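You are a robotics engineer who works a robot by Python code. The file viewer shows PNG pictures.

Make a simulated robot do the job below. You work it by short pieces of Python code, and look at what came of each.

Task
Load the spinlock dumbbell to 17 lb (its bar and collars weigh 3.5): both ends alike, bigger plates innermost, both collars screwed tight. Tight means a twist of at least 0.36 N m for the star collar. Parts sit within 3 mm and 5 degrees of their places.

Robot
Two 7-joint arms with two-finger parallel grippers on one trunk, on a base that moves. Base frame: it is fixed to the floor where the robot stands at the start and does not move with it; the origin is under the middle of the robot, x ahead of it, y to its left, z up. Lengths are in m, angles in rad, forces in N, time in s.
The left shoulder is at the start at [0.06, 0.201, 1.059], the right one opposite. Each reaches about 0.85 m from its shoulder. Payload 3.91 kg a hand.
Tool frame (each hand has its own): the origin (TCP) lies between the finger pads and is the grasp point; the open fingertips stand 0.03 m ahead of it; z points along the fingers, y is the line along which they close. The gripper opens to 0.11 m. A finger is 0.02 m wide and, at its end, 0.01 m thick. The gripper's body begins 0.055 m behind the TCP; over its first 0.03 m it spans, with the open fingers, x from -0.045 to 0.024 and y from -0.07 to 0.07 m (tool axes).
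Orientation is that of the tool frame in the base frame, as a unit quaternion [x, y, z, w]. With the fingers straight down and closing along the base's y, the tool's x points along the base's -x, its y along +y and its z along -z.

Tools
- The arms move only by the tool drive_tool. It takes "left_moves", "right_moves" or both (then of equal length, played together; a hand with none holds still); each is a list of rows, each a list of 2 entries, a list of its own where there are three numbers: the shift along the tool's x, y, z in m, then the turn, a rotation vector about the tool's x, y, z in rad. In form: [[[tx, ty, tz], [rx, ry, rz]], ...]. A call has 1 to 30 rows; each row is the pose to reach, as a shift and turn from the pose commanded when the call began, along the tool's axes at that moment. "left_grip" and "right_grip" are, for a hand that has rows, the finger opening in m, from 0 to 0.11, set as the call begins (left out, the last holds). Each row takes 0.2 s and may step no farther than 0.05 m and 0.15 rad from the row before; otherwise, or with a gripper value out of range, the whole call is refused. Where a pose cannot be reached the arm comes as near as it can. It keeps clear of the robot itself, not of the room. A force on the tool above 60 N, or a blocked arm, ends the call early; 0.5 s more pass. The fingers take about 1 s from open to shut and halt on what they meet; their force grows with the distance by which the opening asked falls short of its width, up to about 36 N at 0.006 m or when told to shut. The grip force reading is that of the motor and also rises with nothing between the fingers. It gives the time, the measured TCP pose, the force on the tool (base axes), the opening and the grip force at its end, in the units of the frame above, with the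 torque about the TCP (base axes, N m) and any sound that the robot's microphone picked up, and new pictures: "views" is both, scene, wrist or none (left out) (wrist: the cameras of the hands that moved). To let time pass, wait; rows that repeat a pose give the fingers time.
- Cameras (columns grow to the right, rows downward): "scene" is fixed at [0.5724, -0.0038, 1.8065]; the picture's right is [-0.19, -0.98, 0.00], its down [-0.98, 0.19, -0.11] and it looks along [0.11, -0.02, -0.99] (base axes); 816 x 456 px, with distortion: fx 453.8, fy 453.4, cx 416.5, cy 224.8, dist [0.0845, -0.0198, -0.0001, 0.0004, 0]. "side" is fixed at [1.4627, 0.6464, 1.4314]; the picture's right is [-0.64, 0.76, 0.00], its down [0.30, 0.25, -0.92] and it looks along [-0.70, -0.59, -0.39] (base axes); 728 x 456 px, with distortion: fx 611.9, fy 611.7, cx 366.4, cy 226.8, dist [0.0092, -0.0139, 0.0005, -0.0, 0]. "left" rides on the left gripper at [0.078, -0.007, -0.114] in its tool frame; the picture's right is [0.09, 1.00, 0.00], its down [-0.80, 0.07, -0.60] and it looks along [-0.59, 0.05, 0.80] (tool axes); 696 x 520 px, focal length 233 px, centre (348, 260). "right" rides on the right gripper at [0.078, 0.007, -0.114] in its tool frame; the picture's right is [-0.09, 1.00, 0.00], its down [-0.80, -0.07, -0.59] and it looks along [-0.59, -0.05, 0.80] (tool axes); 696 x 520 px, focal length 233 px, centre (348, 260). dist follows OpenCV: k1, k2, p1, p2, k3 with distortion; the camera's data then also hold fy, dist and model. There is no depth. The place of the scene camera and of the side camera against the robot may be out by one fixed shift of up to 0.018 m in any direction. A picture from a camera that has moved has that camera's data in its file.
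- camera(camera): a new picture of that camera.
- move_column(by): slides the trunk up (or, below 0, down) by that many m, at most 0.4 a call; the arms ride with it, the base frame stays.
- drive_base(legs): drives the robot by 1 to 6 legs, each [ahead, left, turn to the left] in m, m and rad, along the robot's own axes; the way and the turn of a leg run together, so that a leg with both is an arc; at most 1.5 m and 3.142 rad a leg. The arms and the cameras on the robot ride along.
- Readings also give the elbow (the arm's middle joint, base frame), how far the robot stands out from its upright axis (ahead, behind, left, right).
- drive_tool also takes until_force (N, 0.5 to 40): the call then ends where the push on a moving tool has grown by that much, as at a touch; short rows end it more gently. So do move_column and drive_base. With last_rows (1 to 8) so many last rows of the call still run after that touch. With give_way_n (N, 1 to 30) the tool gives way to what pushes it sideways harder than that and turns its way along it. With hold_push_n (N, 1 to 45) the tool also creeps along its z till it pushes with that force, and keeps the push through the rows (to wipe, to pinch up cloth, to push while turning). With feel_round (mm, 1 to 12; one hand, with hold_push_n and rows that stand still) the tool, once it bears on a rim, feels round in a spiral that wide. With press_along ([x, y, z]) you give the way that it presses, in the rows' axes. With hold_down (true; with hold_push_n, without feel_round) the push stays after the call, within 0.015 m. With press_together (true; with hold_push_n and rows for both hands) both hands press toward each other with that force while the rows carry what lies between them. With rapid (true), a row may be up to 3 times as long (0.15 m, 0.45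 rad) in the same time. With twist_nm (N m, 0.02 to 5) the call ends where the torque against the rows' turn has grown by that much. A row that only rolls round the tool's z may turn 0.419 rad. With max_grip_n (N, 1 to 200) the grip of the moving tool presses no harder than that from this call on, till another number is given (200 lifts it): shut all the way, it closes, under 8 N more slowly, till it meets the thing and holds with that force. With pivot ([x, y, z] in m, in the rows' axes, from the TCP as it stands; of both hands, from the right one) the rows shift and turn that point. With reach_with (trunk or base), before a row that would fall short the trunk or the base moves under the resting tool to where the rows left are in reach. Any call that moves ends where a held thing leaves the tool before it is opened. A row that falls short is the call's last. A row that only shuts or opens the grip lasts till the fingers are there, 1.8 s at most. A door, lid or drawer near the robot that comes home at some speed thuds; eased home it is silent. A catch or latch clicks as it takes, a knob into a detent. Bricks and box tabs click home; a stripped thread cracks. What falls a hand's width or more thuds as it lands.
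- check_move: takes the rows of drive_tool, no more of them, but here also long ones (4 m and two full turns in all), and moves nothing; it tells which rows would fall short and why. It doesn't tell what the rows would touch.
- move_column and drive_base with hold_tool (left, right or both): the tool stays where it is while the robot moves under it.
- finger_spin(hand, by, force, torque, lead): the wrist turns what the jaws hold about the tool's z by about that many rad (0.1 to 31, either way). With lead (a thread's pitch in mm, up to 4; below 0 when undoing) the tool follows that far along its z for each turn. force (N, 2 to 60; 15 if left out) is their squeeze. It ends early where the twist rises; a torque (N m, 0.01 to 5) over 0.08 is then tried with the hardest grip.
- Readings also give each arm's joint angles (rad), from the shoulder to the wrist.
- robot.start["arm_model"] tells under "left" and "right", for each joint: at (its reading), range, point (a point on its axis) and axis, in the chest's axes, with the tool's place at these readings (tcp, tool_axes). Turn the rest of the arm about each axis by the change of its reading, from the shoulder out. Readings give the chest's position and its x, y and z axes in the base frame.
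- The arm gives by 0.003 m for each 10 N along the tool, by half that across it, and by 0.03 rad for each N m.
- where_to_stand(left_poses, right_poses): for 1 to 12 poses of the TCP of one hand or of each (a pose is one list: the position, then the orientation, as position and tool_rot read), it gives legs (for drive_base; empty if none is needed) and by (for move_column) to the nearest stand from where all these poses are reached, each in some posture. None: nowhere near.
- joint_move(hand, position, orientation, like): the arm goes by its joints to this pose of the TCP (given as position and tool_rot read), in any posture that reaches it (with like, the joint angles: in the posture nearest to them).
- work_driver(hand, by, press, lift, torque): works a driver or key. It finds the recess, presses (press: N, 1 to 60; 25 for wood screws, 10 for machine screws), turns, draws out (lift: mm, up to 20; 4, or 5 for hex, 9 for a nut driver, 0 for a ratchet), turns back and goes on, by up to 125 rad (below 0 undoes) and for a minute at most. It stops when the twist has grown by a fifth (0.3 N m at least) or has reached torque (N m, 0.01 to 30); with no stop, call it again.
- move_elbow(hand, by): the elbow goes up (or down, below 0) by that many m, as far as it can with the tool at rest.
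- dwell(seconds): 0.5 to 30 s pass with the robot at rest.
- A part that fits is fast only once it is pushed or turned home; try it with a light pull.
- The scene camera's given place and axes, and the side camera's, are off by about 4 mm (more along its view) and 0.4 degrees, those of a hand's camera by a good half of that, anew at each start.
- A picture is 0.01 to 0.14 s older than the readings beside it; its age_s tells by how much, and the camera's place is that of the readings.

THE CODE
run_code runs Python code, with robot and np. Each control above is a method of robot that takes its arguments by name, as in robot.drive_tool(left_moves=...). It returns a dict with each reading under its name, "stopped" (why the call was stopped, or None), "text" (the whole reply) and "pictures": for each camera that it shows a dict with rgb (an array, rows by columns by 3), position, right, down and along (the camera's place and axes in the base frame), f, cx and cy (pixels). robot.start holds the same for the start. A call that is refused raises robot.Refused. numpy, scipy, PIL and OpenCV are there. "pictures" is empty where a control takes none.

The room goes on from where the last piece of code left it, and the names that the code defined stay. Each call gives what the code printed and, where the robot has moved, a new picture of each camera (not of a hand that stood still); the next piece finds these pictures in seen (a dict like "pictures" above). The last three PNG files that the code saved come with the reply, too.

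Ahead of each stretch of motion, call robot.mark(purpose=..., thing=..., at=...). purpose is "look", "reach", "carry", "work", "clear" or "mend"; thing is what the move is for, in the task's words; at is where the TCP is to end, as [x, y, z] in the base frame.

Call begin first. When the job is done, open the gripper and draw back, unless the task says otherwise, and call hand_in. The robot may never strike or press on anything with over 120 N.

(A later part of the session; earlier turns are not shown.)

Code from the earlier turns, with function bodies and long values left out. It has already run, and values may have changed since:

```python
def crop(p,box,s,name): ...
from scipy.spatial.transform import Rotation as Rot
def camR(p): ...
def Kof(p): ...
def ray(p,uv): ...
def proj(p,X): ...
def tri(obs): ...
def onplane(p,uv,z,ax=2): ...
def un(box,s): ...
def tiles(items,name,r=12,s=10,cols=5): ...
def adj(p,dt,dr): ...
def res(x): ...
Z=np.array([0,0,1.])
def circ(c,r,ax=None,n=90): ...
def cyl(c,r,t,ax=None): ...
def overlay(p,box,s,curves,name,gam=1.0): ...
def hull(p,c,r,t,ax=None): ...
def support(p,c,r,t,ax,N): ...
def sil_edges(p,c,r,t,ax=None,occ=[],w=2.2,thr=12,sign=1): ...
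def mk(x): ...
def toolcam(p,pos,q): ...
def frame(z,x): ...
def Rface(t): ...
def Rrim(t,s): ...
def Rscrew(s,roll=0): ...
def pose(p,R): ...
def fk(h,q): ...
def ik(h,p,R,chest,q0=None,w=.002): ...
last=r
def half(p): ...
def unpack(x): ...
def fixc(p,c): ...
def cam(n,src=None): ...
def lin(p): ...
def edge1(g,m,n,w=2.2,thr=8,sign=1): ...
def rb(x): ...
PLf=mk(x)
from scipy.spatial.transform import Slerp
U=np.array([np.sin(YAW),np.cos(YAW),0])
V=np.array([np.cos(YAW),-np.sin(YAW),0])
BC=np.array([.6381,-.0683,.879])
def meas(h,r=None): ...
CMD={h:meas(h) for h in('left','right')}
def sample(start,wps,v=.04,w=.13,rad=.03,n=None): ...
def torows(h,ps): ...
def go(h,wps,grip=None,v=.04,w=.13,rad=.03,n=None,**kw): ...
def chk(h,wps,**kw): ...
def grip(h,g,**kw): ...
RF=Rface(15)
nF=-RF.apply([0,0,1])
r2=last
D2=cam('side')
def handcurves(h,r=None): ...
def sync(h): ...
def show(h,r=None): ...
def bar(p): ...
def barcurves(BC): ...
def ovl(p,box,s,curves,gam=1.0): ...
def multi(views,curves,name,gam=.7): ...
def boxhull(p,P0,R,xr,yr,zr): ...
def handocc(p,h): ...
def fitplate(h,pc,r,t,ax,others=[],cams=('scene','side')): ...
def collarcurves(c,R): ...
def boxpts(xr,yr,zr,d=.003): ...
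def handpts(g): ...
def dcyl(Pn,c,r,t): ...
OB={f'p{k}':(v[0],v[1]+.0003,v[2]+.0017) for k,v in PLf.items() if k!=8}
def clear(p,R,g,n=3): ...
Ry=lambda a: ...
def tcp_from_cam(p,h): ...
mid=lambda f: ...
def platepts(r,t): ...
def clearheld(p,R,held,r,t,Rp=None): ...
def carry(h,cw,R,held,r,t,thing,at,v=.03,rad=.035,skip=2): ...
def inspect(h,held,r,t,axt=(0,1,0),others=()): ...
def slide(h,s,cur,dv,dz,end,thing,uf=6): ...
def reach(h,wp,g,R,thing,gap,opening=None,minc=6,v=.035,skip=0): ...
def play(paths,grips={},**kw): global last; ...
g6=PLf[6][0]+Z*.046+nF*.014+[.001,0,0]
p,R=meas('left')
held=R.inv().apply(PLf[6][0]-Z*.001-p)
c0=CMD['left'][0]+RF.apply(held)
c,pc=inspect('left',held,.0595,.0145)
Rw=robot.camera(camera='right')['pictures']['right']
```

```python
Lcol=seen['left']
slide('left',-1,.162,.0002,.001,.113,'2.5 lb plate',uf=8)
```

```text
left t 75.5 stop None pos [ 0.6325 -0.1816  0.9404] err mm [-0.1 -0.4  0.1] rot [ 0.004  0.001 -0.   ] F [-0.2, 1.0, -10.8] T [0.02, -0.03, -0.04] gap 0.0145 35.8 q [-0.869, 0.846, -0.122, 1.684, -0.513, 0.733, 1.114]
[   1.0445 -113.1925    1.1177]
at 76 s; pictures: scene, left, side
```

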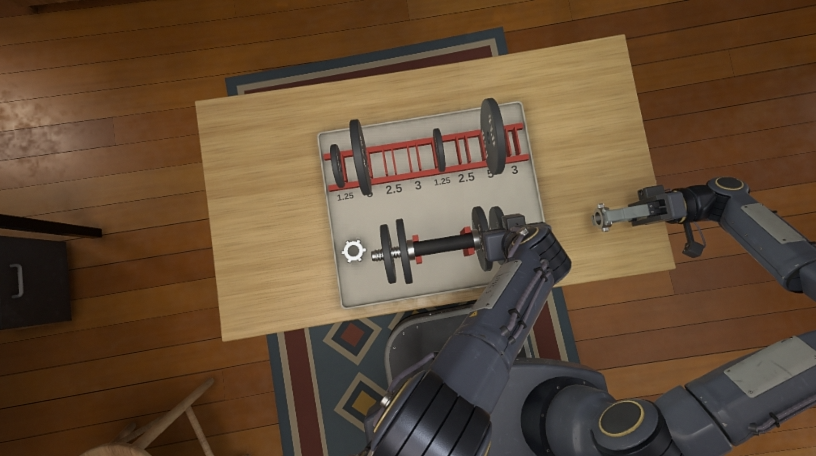

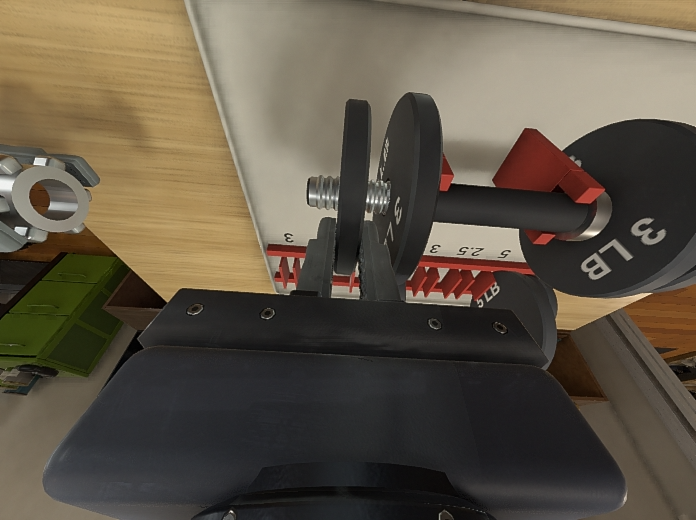

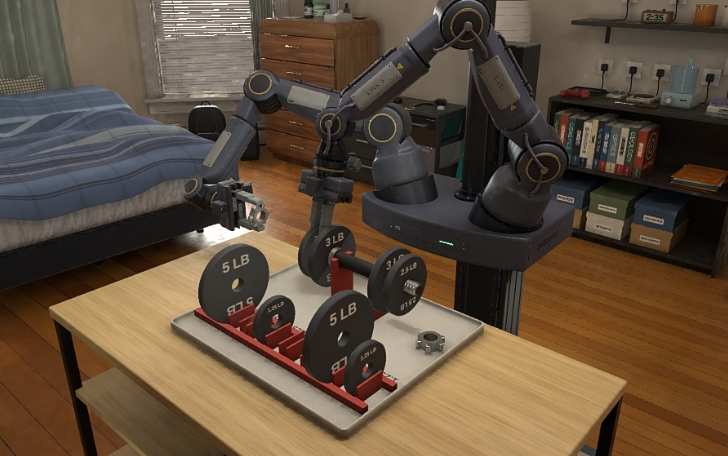

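```python
p,R=CMD['left']
robot.mark(purpose='clear',thing='2.5 lb plate',at=list(p+Z*.045))
play({'left':[(p-Z*.001,R)]*3+sample((p,R),[(p+Z*.048,R)],v=.02)},{'left':.0205})
OB['R25']=(BC-U*.113-Z*.002,.0595,.0145)
p2,R2_=meas('right',r2);Dt=toolcam(D2,p2,r2['right_tool_rot']);H=un((170,150),7)
print([onplane(Dt,H(*uv),.019,1) for uv in[(648,158),(693,103),(645,52),(600,108)]])
print('box',[onplane(Dt,H(*uv),.017,1) for uv in[(236,340),(243,200)]])
RR=Rrim(8,-1);nR=-RR.apply([0,0,1])
g5=PLf[5][0]+nR*.015-U*.003;g1=PLf[1][0]+nR*.015+U*.003
print(clear(g5,RR,.11),clear(g1,RR,.11),clear(BC-U*.111+nR*.015,RR,.093,5))
```

```text
left t 77.5 stop None pos [ 0.6323 -0.1821  0.9879] err mm [-0.3 -0.9 -0.4] rot [ 0.002 -0.001 -0.003] F [-0.1, -0.1, 0.5] T [-0.02, -0.01, 0.02] gap 0.0204 0.0 q [-0.876, 0.763, -0.098, 1.641, -0.48, 0.857, 1.063]
[array([ 0.0827,  0.019 , -0.1125]), array([ 0.0962,  0.019 , -0.1285]), array([ 0.0764,  0.019 , -0.142 ]), array([ 0.0632,  0.019 , -0.1259])]
box [array([-0.0445,  0.017 , -0.0609]), array([-0.0475,  0.017 , -0.0977])]
[(7.2, 'cam', 'p7'), (8.5, 'fing', 'p5'), (23.5, 'rail', 'p5')] [(8.4, 'cam', 'p2'), (8.5, 'fing', 'p1'), (10.0, 'wrist', 'p2')] [(-5.9, 'fing', 'R25'), (7.3, 'rail', 'R3'), (9.0, 'box', 'R3'), (12.5, 'rail', 'R25'), (14.2, 'fing', 'R3')]
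at 78 s; pictures: scene, left, side
```

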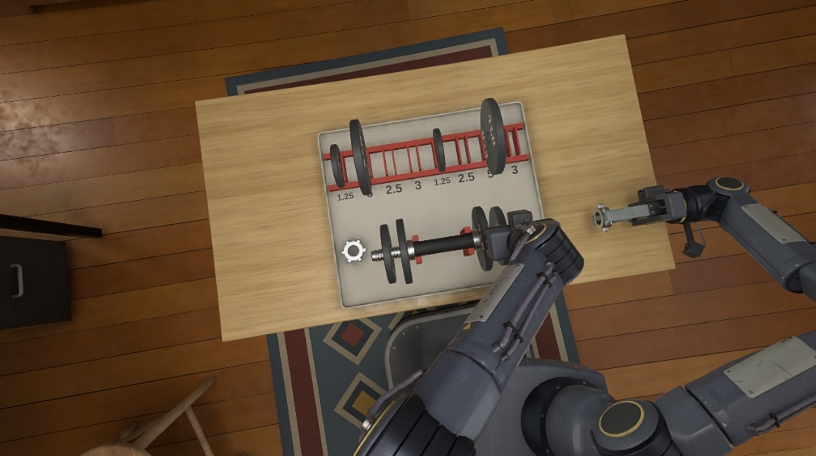

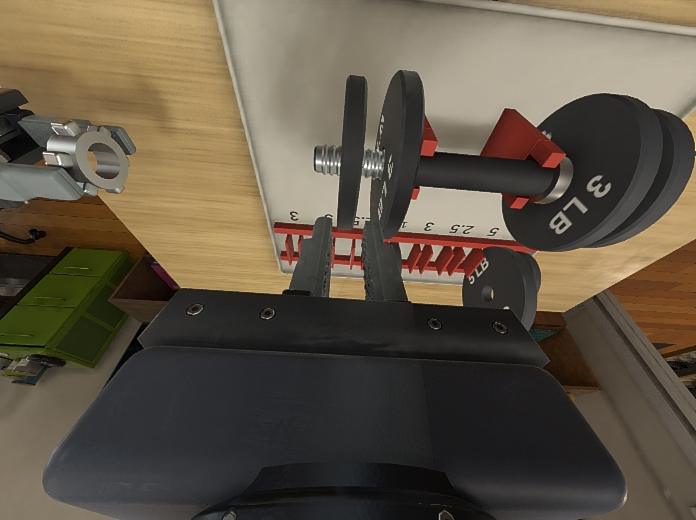

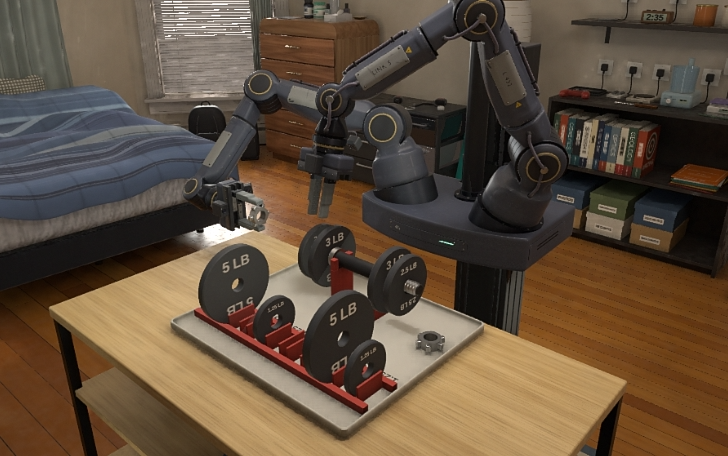

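```python
p,R=CMD['left'];g5=PLf[5][0]+nR*.0145-U*.0028+[.0008,0,0]
mid=lambda f:Slerp([0,1],Rot.concatenate([R,RR]))(f)
if reach('left',[(p+Z*.02+V*.04,mid(.15)),(g5+Z*.13-V*.02,RR),(g5+Z*.06,RR)],g5,RR,'1.25 lb plate',.11,opening=.11):
    Lg=robot.camera(camera='left')['pictures']['left']
    multi([(half(Lg),PLf[5][0],130,4)],cyl(*OB['p5'])+handcurves('left'),'a.png')
```

```text
22 [(22.3, 'fing', 'R3'), (27.3, 'fing', 'R3'), (30.7, 'fing', 'R3'), (34.0, 'fing', 'R3'), (38.5, 'fing', 'R3'), (41.5, 'fing', 'R3'), (37.3, 'fing', 'p7'), (30.9, 'fing', 'p7'), (33.4, 'fing', 'p7'), (44.1, 'fing', 'p7'), (59.2, 'fing', 'p7'), (72.8, 'fing', 'R3'), (66.3, 'fing', 'p5'), (49.2, 'fing', 'p5'), (26.9, 'fing', 'p5'), (17.0, 'fing', 'p5'), (13.9, 'fing', 'p5'), (8.9, 'fing', 'p5'), (5.4, 'fing', 'p5'), (5.6, 'fing', 'p5'), (7.1, 'fing', 'p5'), (6.5, 'cam', 'p7')]
every row is in reach
at 78 s; pictures: scene, side
```

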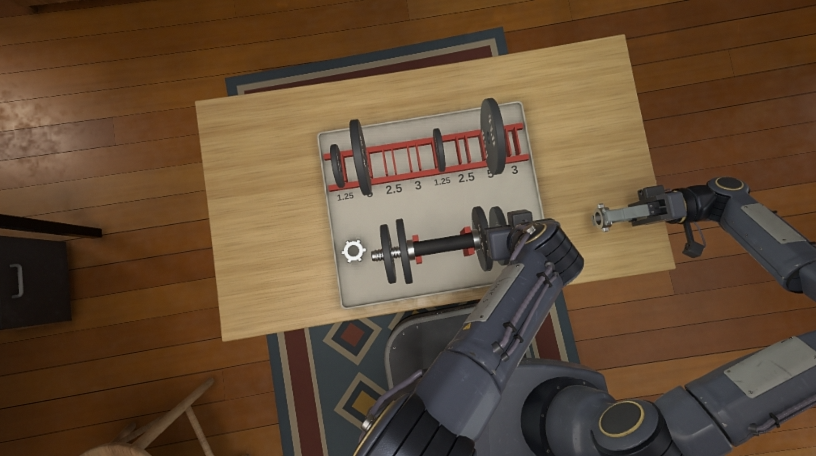

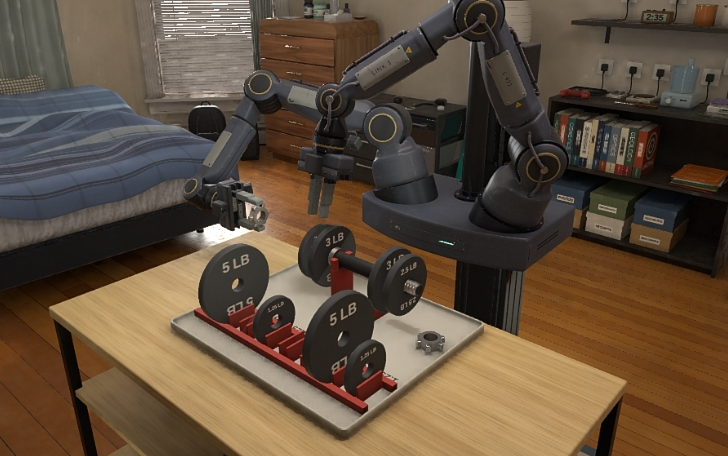

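```python
if reach('left',[(p+Z*.02+V*.04,mid(.15)),(g5+nR*.13,RR),(g5+nR*.06,RR)],g5,RR,'1.25 lb plate',.11,opening=.11):
    Lg=robot.camera(camera='left')['pictures']['left']
    multi([(half(Lg),PLf[5][0],130,4)],cyl(*OB['p5'])+handcurves('left'),'a.png')
```

```text
22 [(22.3, 'fing', 'R3'), (27.3, 'fing', 'R3'), (30.6, 'fing', 'R3'), (33.9, 'fing', 'R3'), (38.4, 'fing', 'R3'), (41.4, 'fing', 'R3'), (36.7, 'fing', 'p7'), (30.1, 'fing', 'p7'), (32.4, 'fing', 'p7'), (43.1, 'fing', 'p7'), (58.1, 'fing', 'p7'), (72.8, 'fing', 'R3'), (65.7, 'fing', 'p5'), (51.1, 'fing', 'p5'), (31.8, 'fing', 'p5'), (23.6, 'fing', 'p5'), (20.2, 'fing', 'p5'), (14.4, 'fing', 'p5'), (9.5, 'fing', 'p5'), (7.8, 'fing', 'p5'), (7.8, 'fing', 'p5'), (6.5, 'cam', 'p7')]
every row is in reach
left t 82.3 stop None pos [ 0.8404 -0.105   0.8542] err mm [-0.7 -1.4 -0.5] rot [ 0.    -0.     0.001] F [0.2, 0.0, -0.9] T [0.03, 0.01, 0.01] gap 0.11 0.1 q [-0.517, 1.297, -0.363, 0.915, -0.028, 0.955, 1.944]
a.png origin 217 116 scale 4
at 82 s; pictures: scene, left, side, a.png
```

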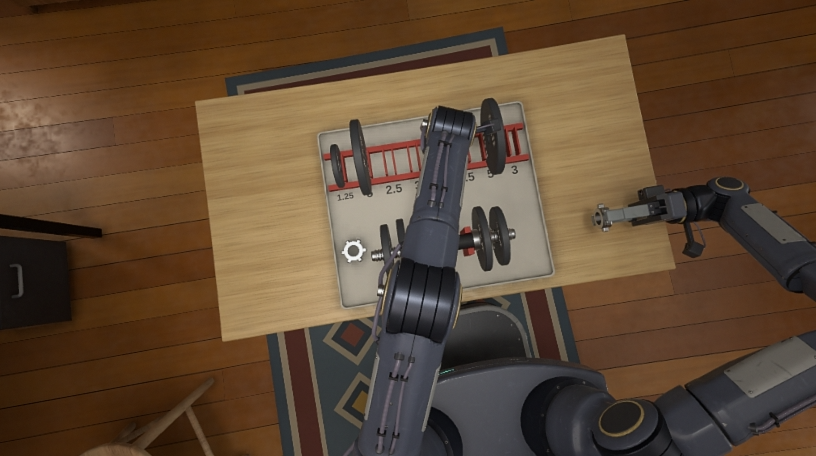

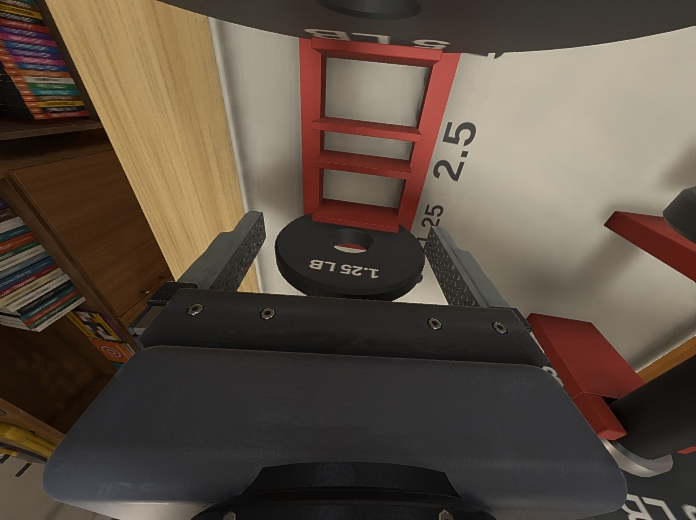

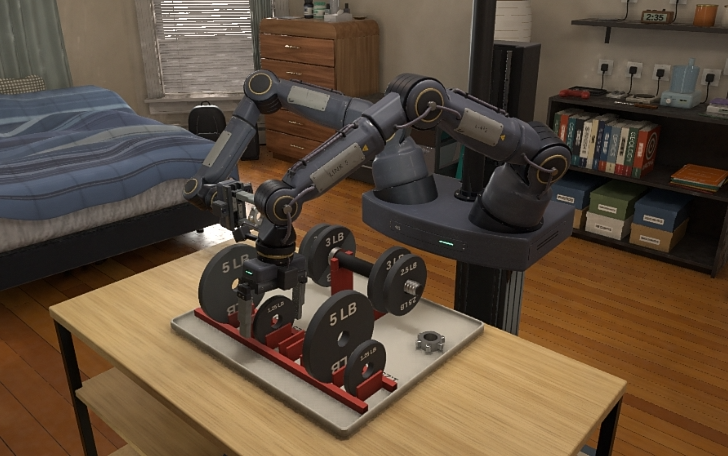

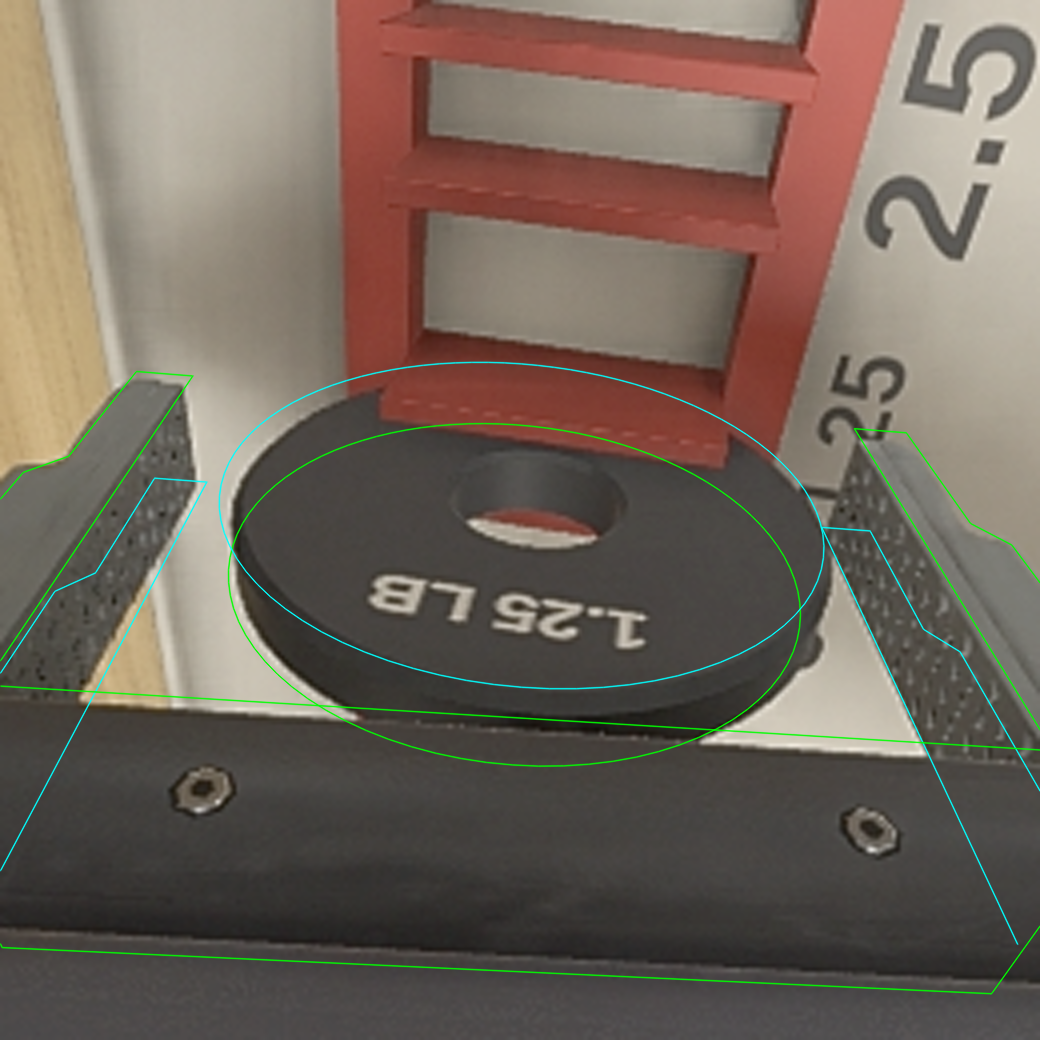

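```python
p,R=CMD['left'];p=p-V*.0018+U*.002
play({'left':[(p,R)]*5},{'left':0.0},max_grip_n=22)
Lg=robot.camera(camera='left')['pictures']['left']
pm,Rm=tcp_from_cam(Lg,'left');print(pm)
multi([(half(Lg),PLf[5][0],130,4)],cyl(pm+Rm.apply([-.003,0,.015]),.0465,.0125,Rm.apply([1,0,0]))+handcurves('left'),'a.png')
```

```text
left t 83.5 stop None pos [ 0.8378 -0.1032  0.8542] err mm [-1.6 -1.6 -0.5] rot [ 0.002 -0.002  0.001] F [0.8, -0.7, 0.5] T [0.03, 0.13, -0.01] gap 0.0933 21.2 q [-0.52, 1.286, -0.365, 0.939, -0.028, 0.939, 1.944]
    {'left_mean force': [-0.02, -0.52, 0.36], 'right_mean force': [0.17, 0.02, -1.26]}
[ 0.8375 -0.1034  0.8548]
a.png origin 213 112 scale 4
at 83 s; pictures: scene, left, side, a.png
```

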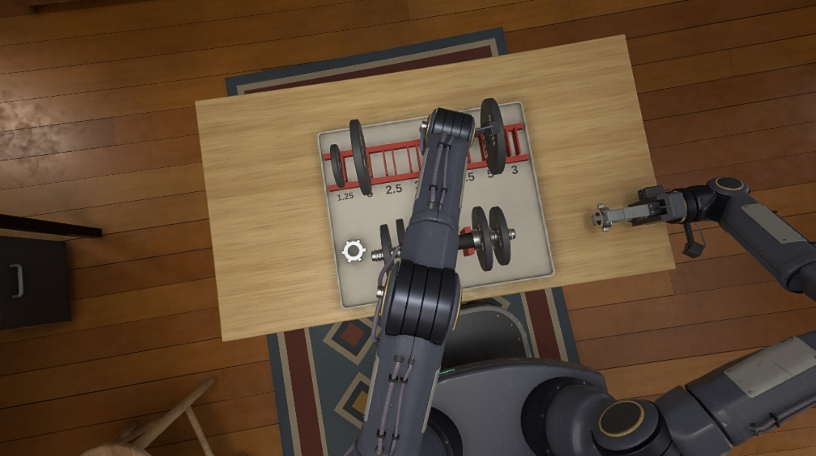

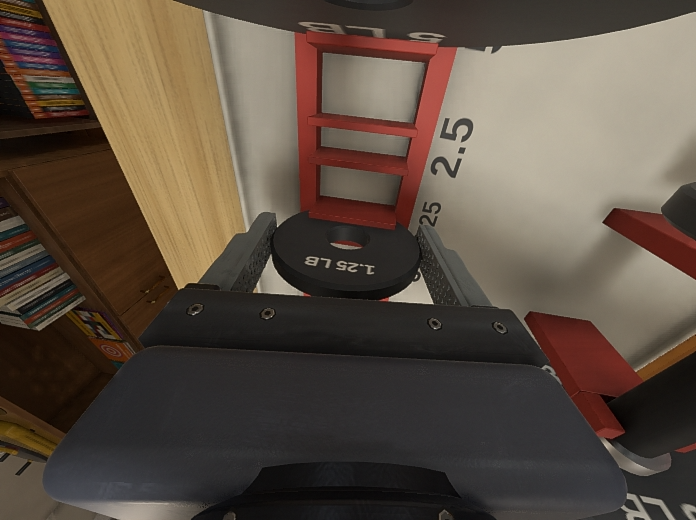

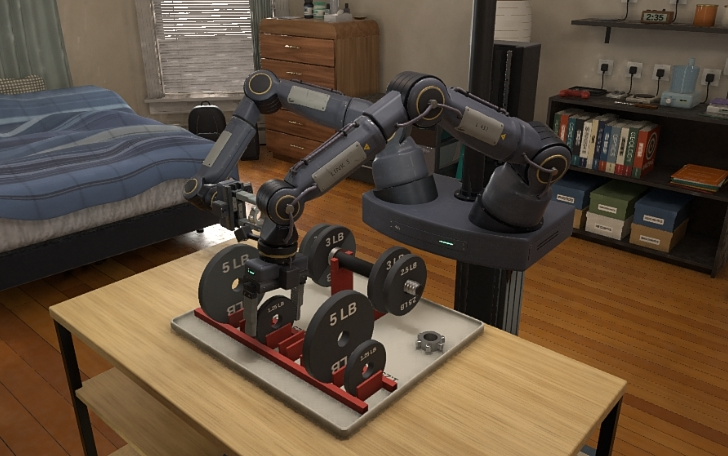

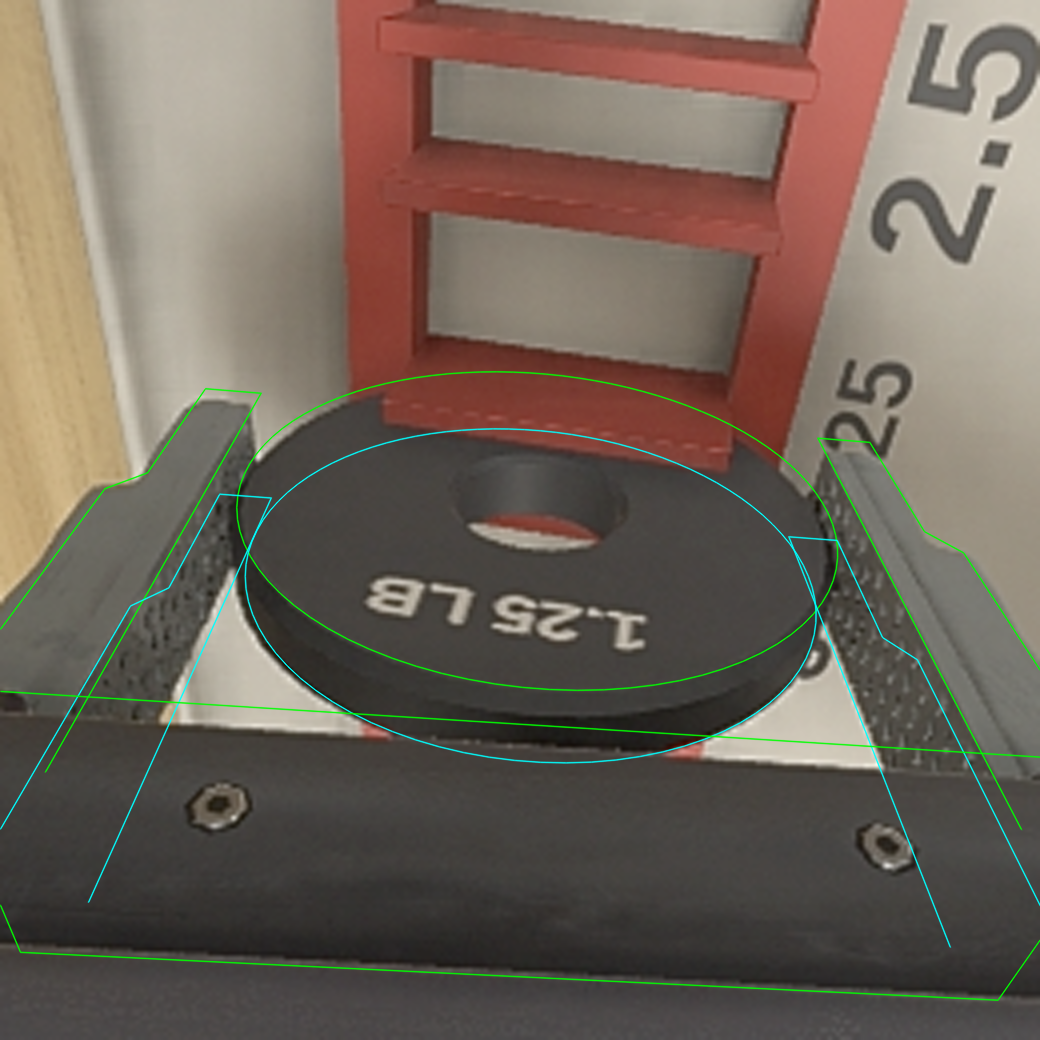

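```python
OB.pop('p5');held=np.array([-.003,0,.0145])
c0=CMD['left'][0]+RR.apply(held)
carry('left',[c0+Z*.09,BC+V*.095-U*.07+Z*.11,BC+V*.02-U*.168+Z*.085,BC-U*.161+V*.0005+Z*.0005],RR,held,.0467,.0125,'1.25 lb plate',BC-U*.1075)
```

```text
17 [(18.1, 'cam', 'p7'), (40.6, 'cam', 'p7'), (68.5, 'cam', 'p7'), (84.4, 'fing', 'R3'), (71.2, 'fing', 'R3'), (52.7, 'fing', 'R3'), (38.7, 'fing', 'R3'), (31.3, 'fing', 'R3'), (25.1, 'fing', 'R3'), (15.7, 'R3'), (6.4, 'R25'), (18.3, 'R25'), (24.5, 'bar'), (13.7, 'bar'), (11.8, 'bar'), (10.1, 'bar'), (9.3, 'bar')]
every row is in reach
left t 87.2 stop None pos [ 0.6306 -0.2317  0.8937] err mm [-1.5  0.5 -0.2] rot [ 0.002 -0.005  0.001] F [-0.2, 0.4, -6.8] T [-0.01, 0.0, -0.02] gap 0.0932 21.0 q [-1.033, 1.082, -0.356, 1.484, -0.037, 0.763, 2.377]
at 87 s; pictures: scene, left, side
```

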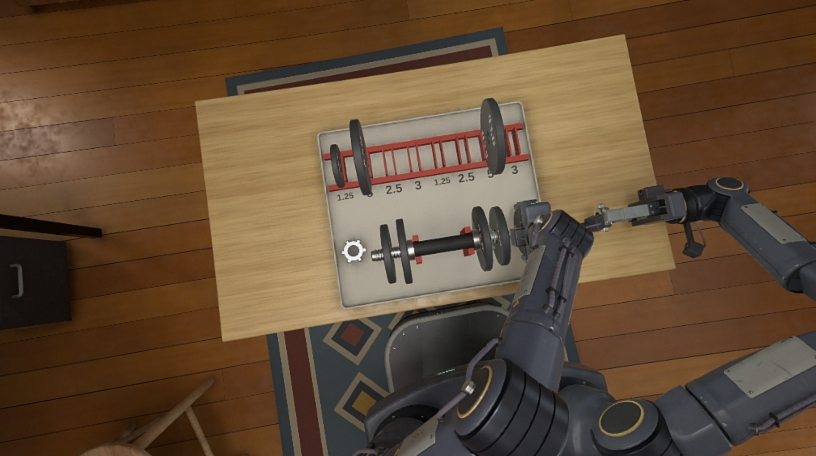

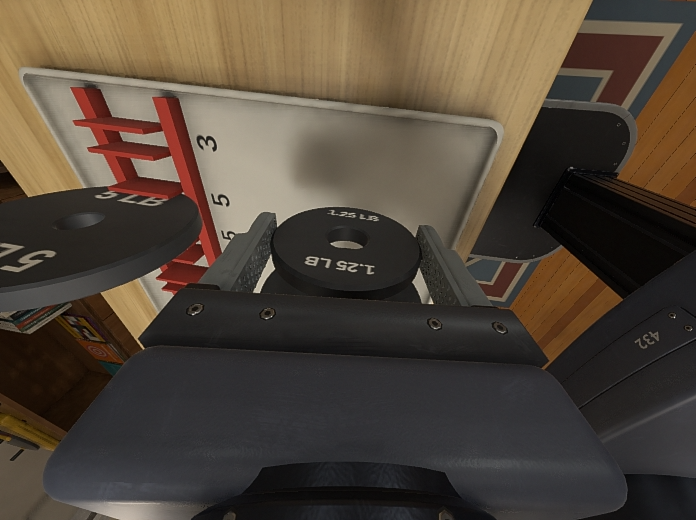

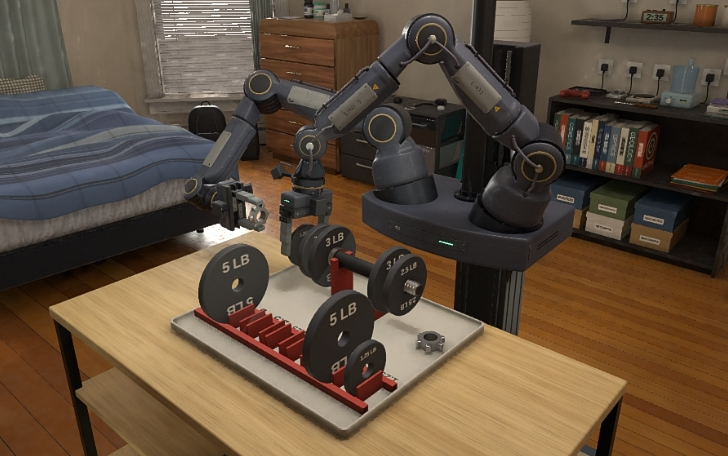

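```python
c,pc=inspect('left',held,.0467,.0125,axt=(-1,0,0))
Rw=robot.camera(camera='right')['pictures']['right']
multi([(half(Rw),pc,62,8)],cyl(c,.0467,.0125)+cyl(c,.0145,.0125)+cyl(*OB['R25'])+barcurves(BC)[-2:],'c.png')
```

```text
cam tcp [ 0.6308 -0.2324  0.8927] [ 0.6306 -0.2317  0.8937] axis -0.0007103250249020573 0.0019363676420777326
fit [   2.544  -160.5193   -0.0603] r 0.0462 model [  -0.9213 -160.5152    0.3565] n [0, 21] rms 0.25
a.png origin 263 202 scale 8
a.png origin 480 190 scale 8
b.png origin 222 120 scale 4
c.png origin 261 108 scale 8
at 87 s; pictures: a.png, b.png, c.png
```

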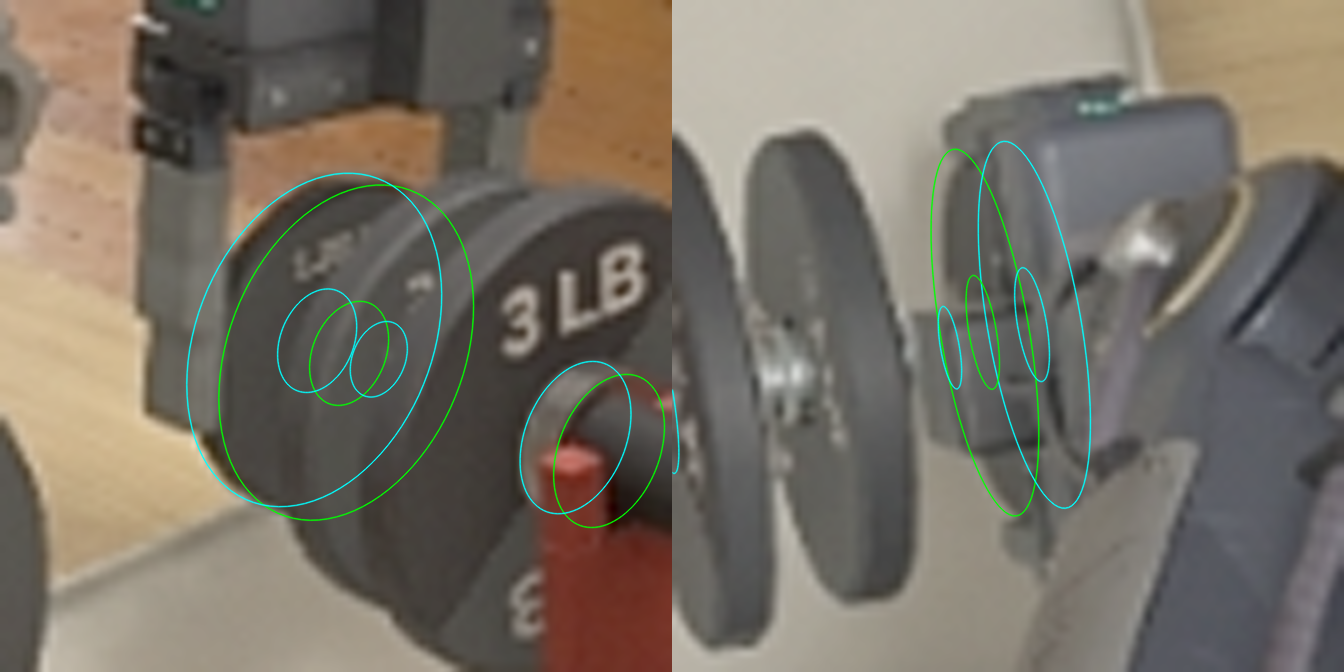

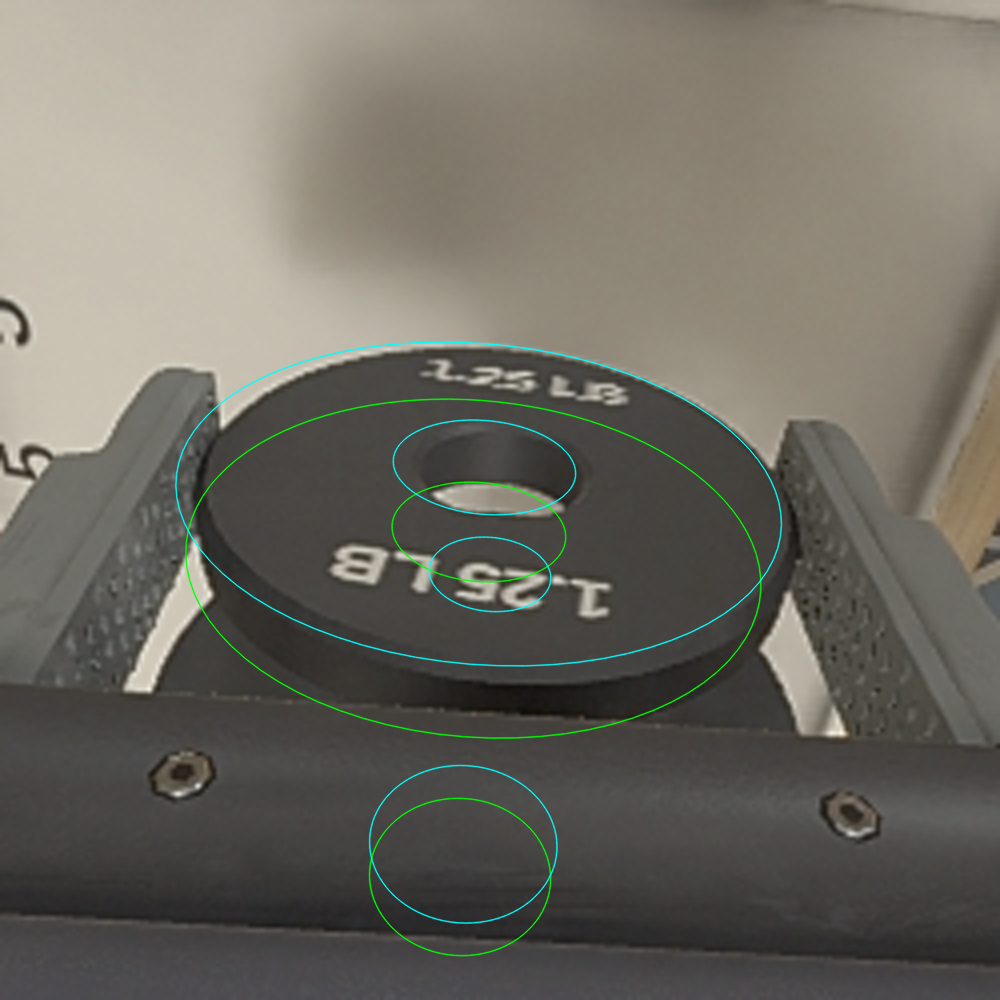

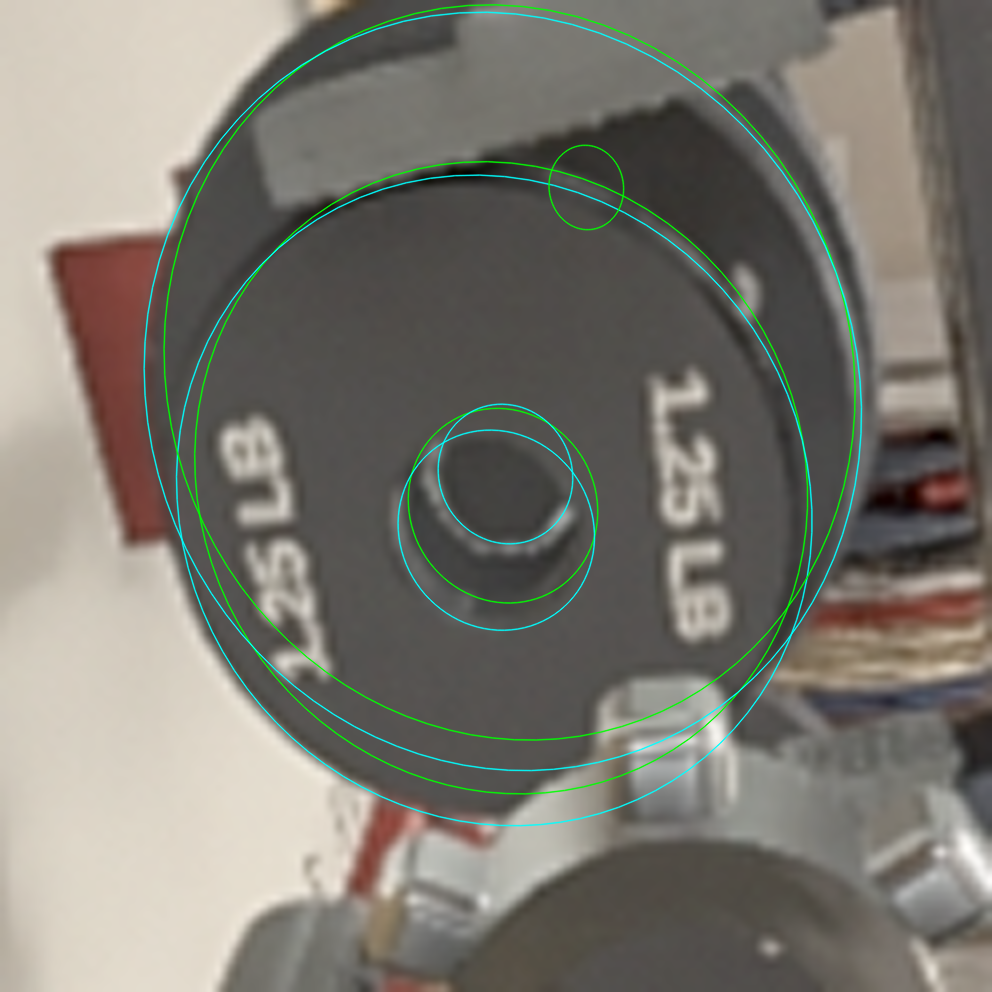

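```python
slide('left',-1,.1605,.0003,-.0005,.107,'1.25 lb plate',uf=13)
```

```text
left t 90.1 stop None pos [ 0.6316 -0.1819  0.8929] err mm [-2.2 -3.2 -0.5] rot [-0.001 -0.005  0.001] F [-2.6, -5.0, -3.9] T [-0.02, 0.03, 0.05] gap 0.0932 21.2 q [-0.986, 0.991, -0.38, 1.635, -0.054, 0.679, 2.309]
[  -1.2898 -110.7474   -0.4519]
at 90 s; pictures: scene, left, side
```

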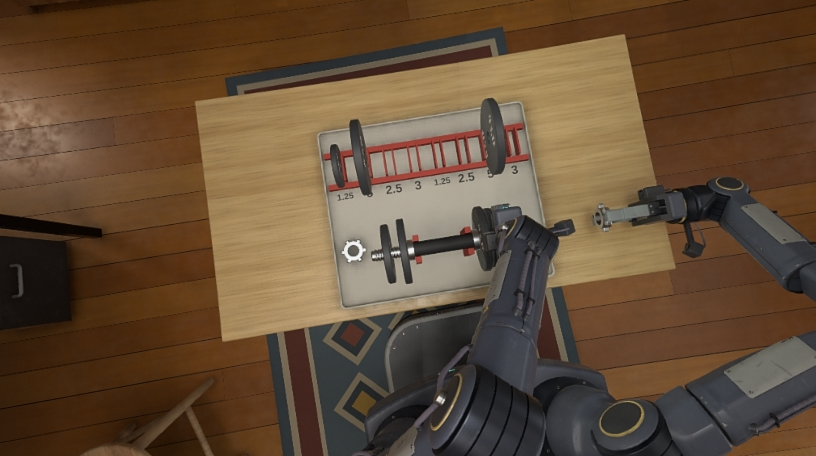

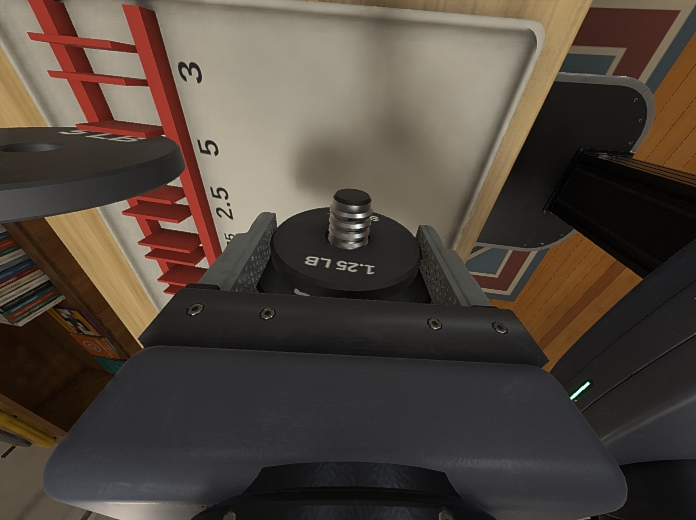

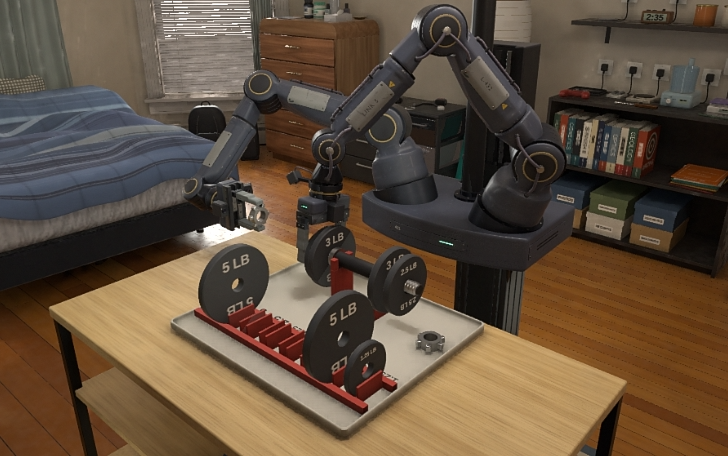

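```python
p,R=CMD['left']
robot.mark(purpose='work',thing='1.25 lb plate',at=list(p+U*.003))
go('left',[(p+U*.004-V*.0005,R)],n=5,until_force=7)
p,R=meas('left');print(bar(p+R.apply(held))*1000)
Sx=fixc(robot.camera(camera='scene')['pictures']['scene'],'S')
overlay(Sx,(365,195,535,290),8,barcurves(BC),'a.png',.6)
```

```text
left t 91.3 stop None pos [ 0.6312 -0.1799  0.8944] err mm [-2.3 -5.2  1. ] rot [-0.001 -0.005  0.002] F [-2.7, -8.2, -7.1] T [-0.02, 0.04, 0.12] gap 0.0932 20.6 q [-0.983, 0.986, -0.38, 1.642, -0.054, 0.674, 2.307]
[  -1.7473 -108.7577    1.0481]
at 91 s; pictures: scene, side, a.png
```

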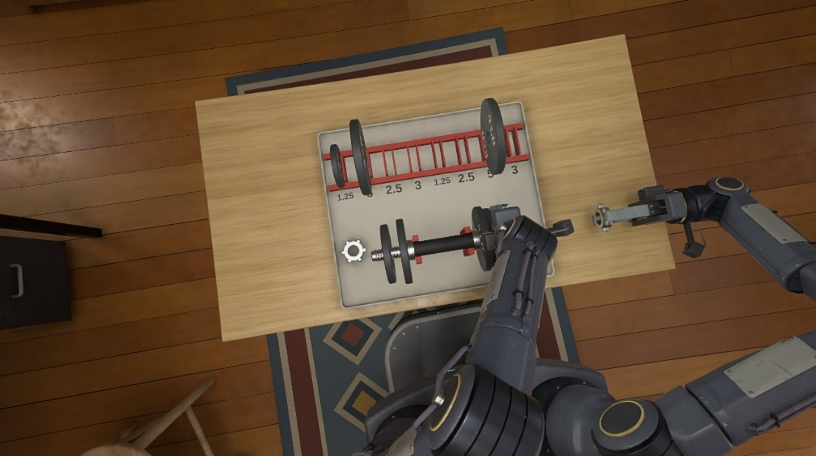

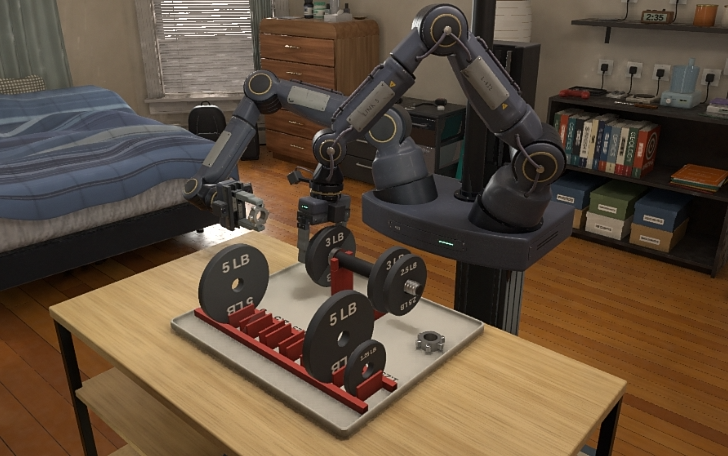

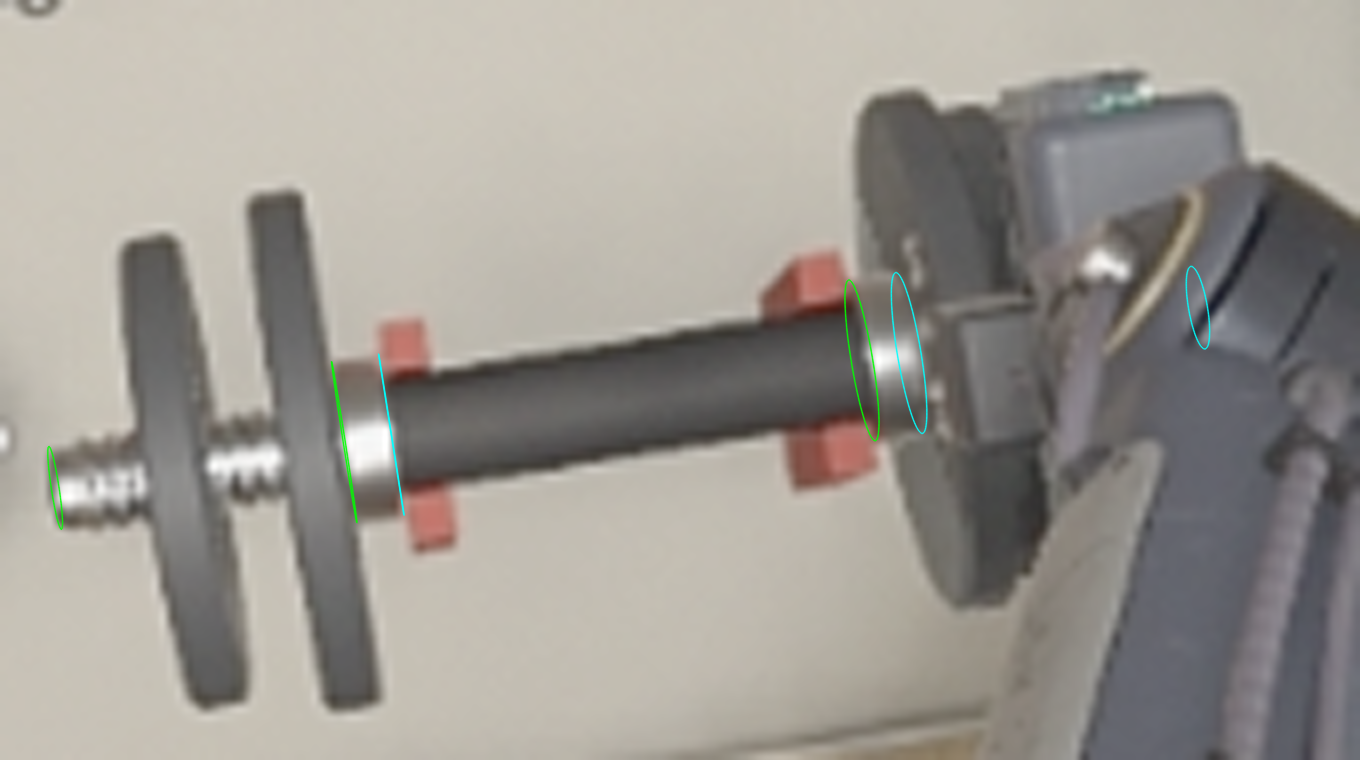

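```python
p,R=CMD['left']
OB['R25']=(BC-U*.094-Z*.001,.0595,.0145);OB['R1']=(BC-U*.1078-Z*.001,.0467,.0125)
robot.mark(purpose='clear',thing='1.25 lb plate',at=list(p+nR*.09))
p1=p-U*.0045-V*.0005
play({'left':[(p-U*.003,R),(p1,R),(p1,R)]},{'left':.11})
g1=PLf[1][0]+nR*.0145+U*.0035-V*.001
if last['left_finger_gap']>.105 and reach('left',[(p1-U*.007+nR*.02,RR),(p1-U*.007+nR*.115,RR),(g1+nR*.17,RR),(g1+nR*.06,RR)],g1,RR,'1.25 lb plate',.11,minc=3,skip=1):
    Lg=robot.camera(camera='left')['pictures']['left']
    pm,Rm=tcp_from_cam(Lg,'left');print(pm)
    multi([(half(Lg),PLf[1][0],130,4)],cyl(pm+Rm.apply([.003,0,.015]),.0465,.0125,Rm.apply([1,0,0]))+handcurves('left'),'a.png')
```

```text
left t 92.0 stop None pos [ 0.6325 -0.1792  0.8936] err mm [-0.3 -0.   0.2] rot [ 0.    -0.003  0.003] F [-0.1, 0.1, -0.5] T [-0.02, 0.01, -0.02] gap 0.1104 0.0 q [-0.984, 0.991, -0.382, 1.637, -0.052, 0.679, 2.307]
25 [(3.7, 'fing', 'R25'), (6.2, 'fing', 'R25'), (23.1, 'fing', 'R25'), (38.9, 'fing', 'R3'), (41.2, 'fing', 'R3'), (35.7, 'fing', 'R3'), (42.4, 'fing', 'R3'), (64.8, 'fing', 'R3'), (50.8, 'fing', 'L3'), (39.1, 'fing', 'L3'), (45.8, 'fing', 'L3'), (45.6, 'fing', 'p2'), (44.7, 'fing', 'p2'), (48.4, 'fing', 'p2'), (51.3, 'fing', 'p2'), (44.0, 'fing', 'p2'), (40.2, 'fing', 'p2'), (31.9, 'fing', 'p1'), (23.6, 'fing', 'p1'), (20.2, 'fing', 'p1'), (14.3, 'fing', 'p1'), (9.3, 'fing', 'p1'), (7.6, 'fing', 'p1'), (7.6, 'fing', 'p1'), (7.6, 'fing', 'p1')]
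every row is in reach
left t 97.5 stop None pos [0.845  0.123  0.8541] err mm [-0.7 -0.  -0.6] rot [ 0.    -0.003  0.001] F [-0.9, 1.0, -0.3] T [0.02, 0.0, 0.02] gap 0.1104 0.0 q [-0.188, 1.056, -0.393, 1.155, -0.005, 0.815, 1.532]
[0.844  0.1243 0.8546]
a.png origin 214 102 scale 4
at 97 s; pictures: scene, left, side, a.png
```

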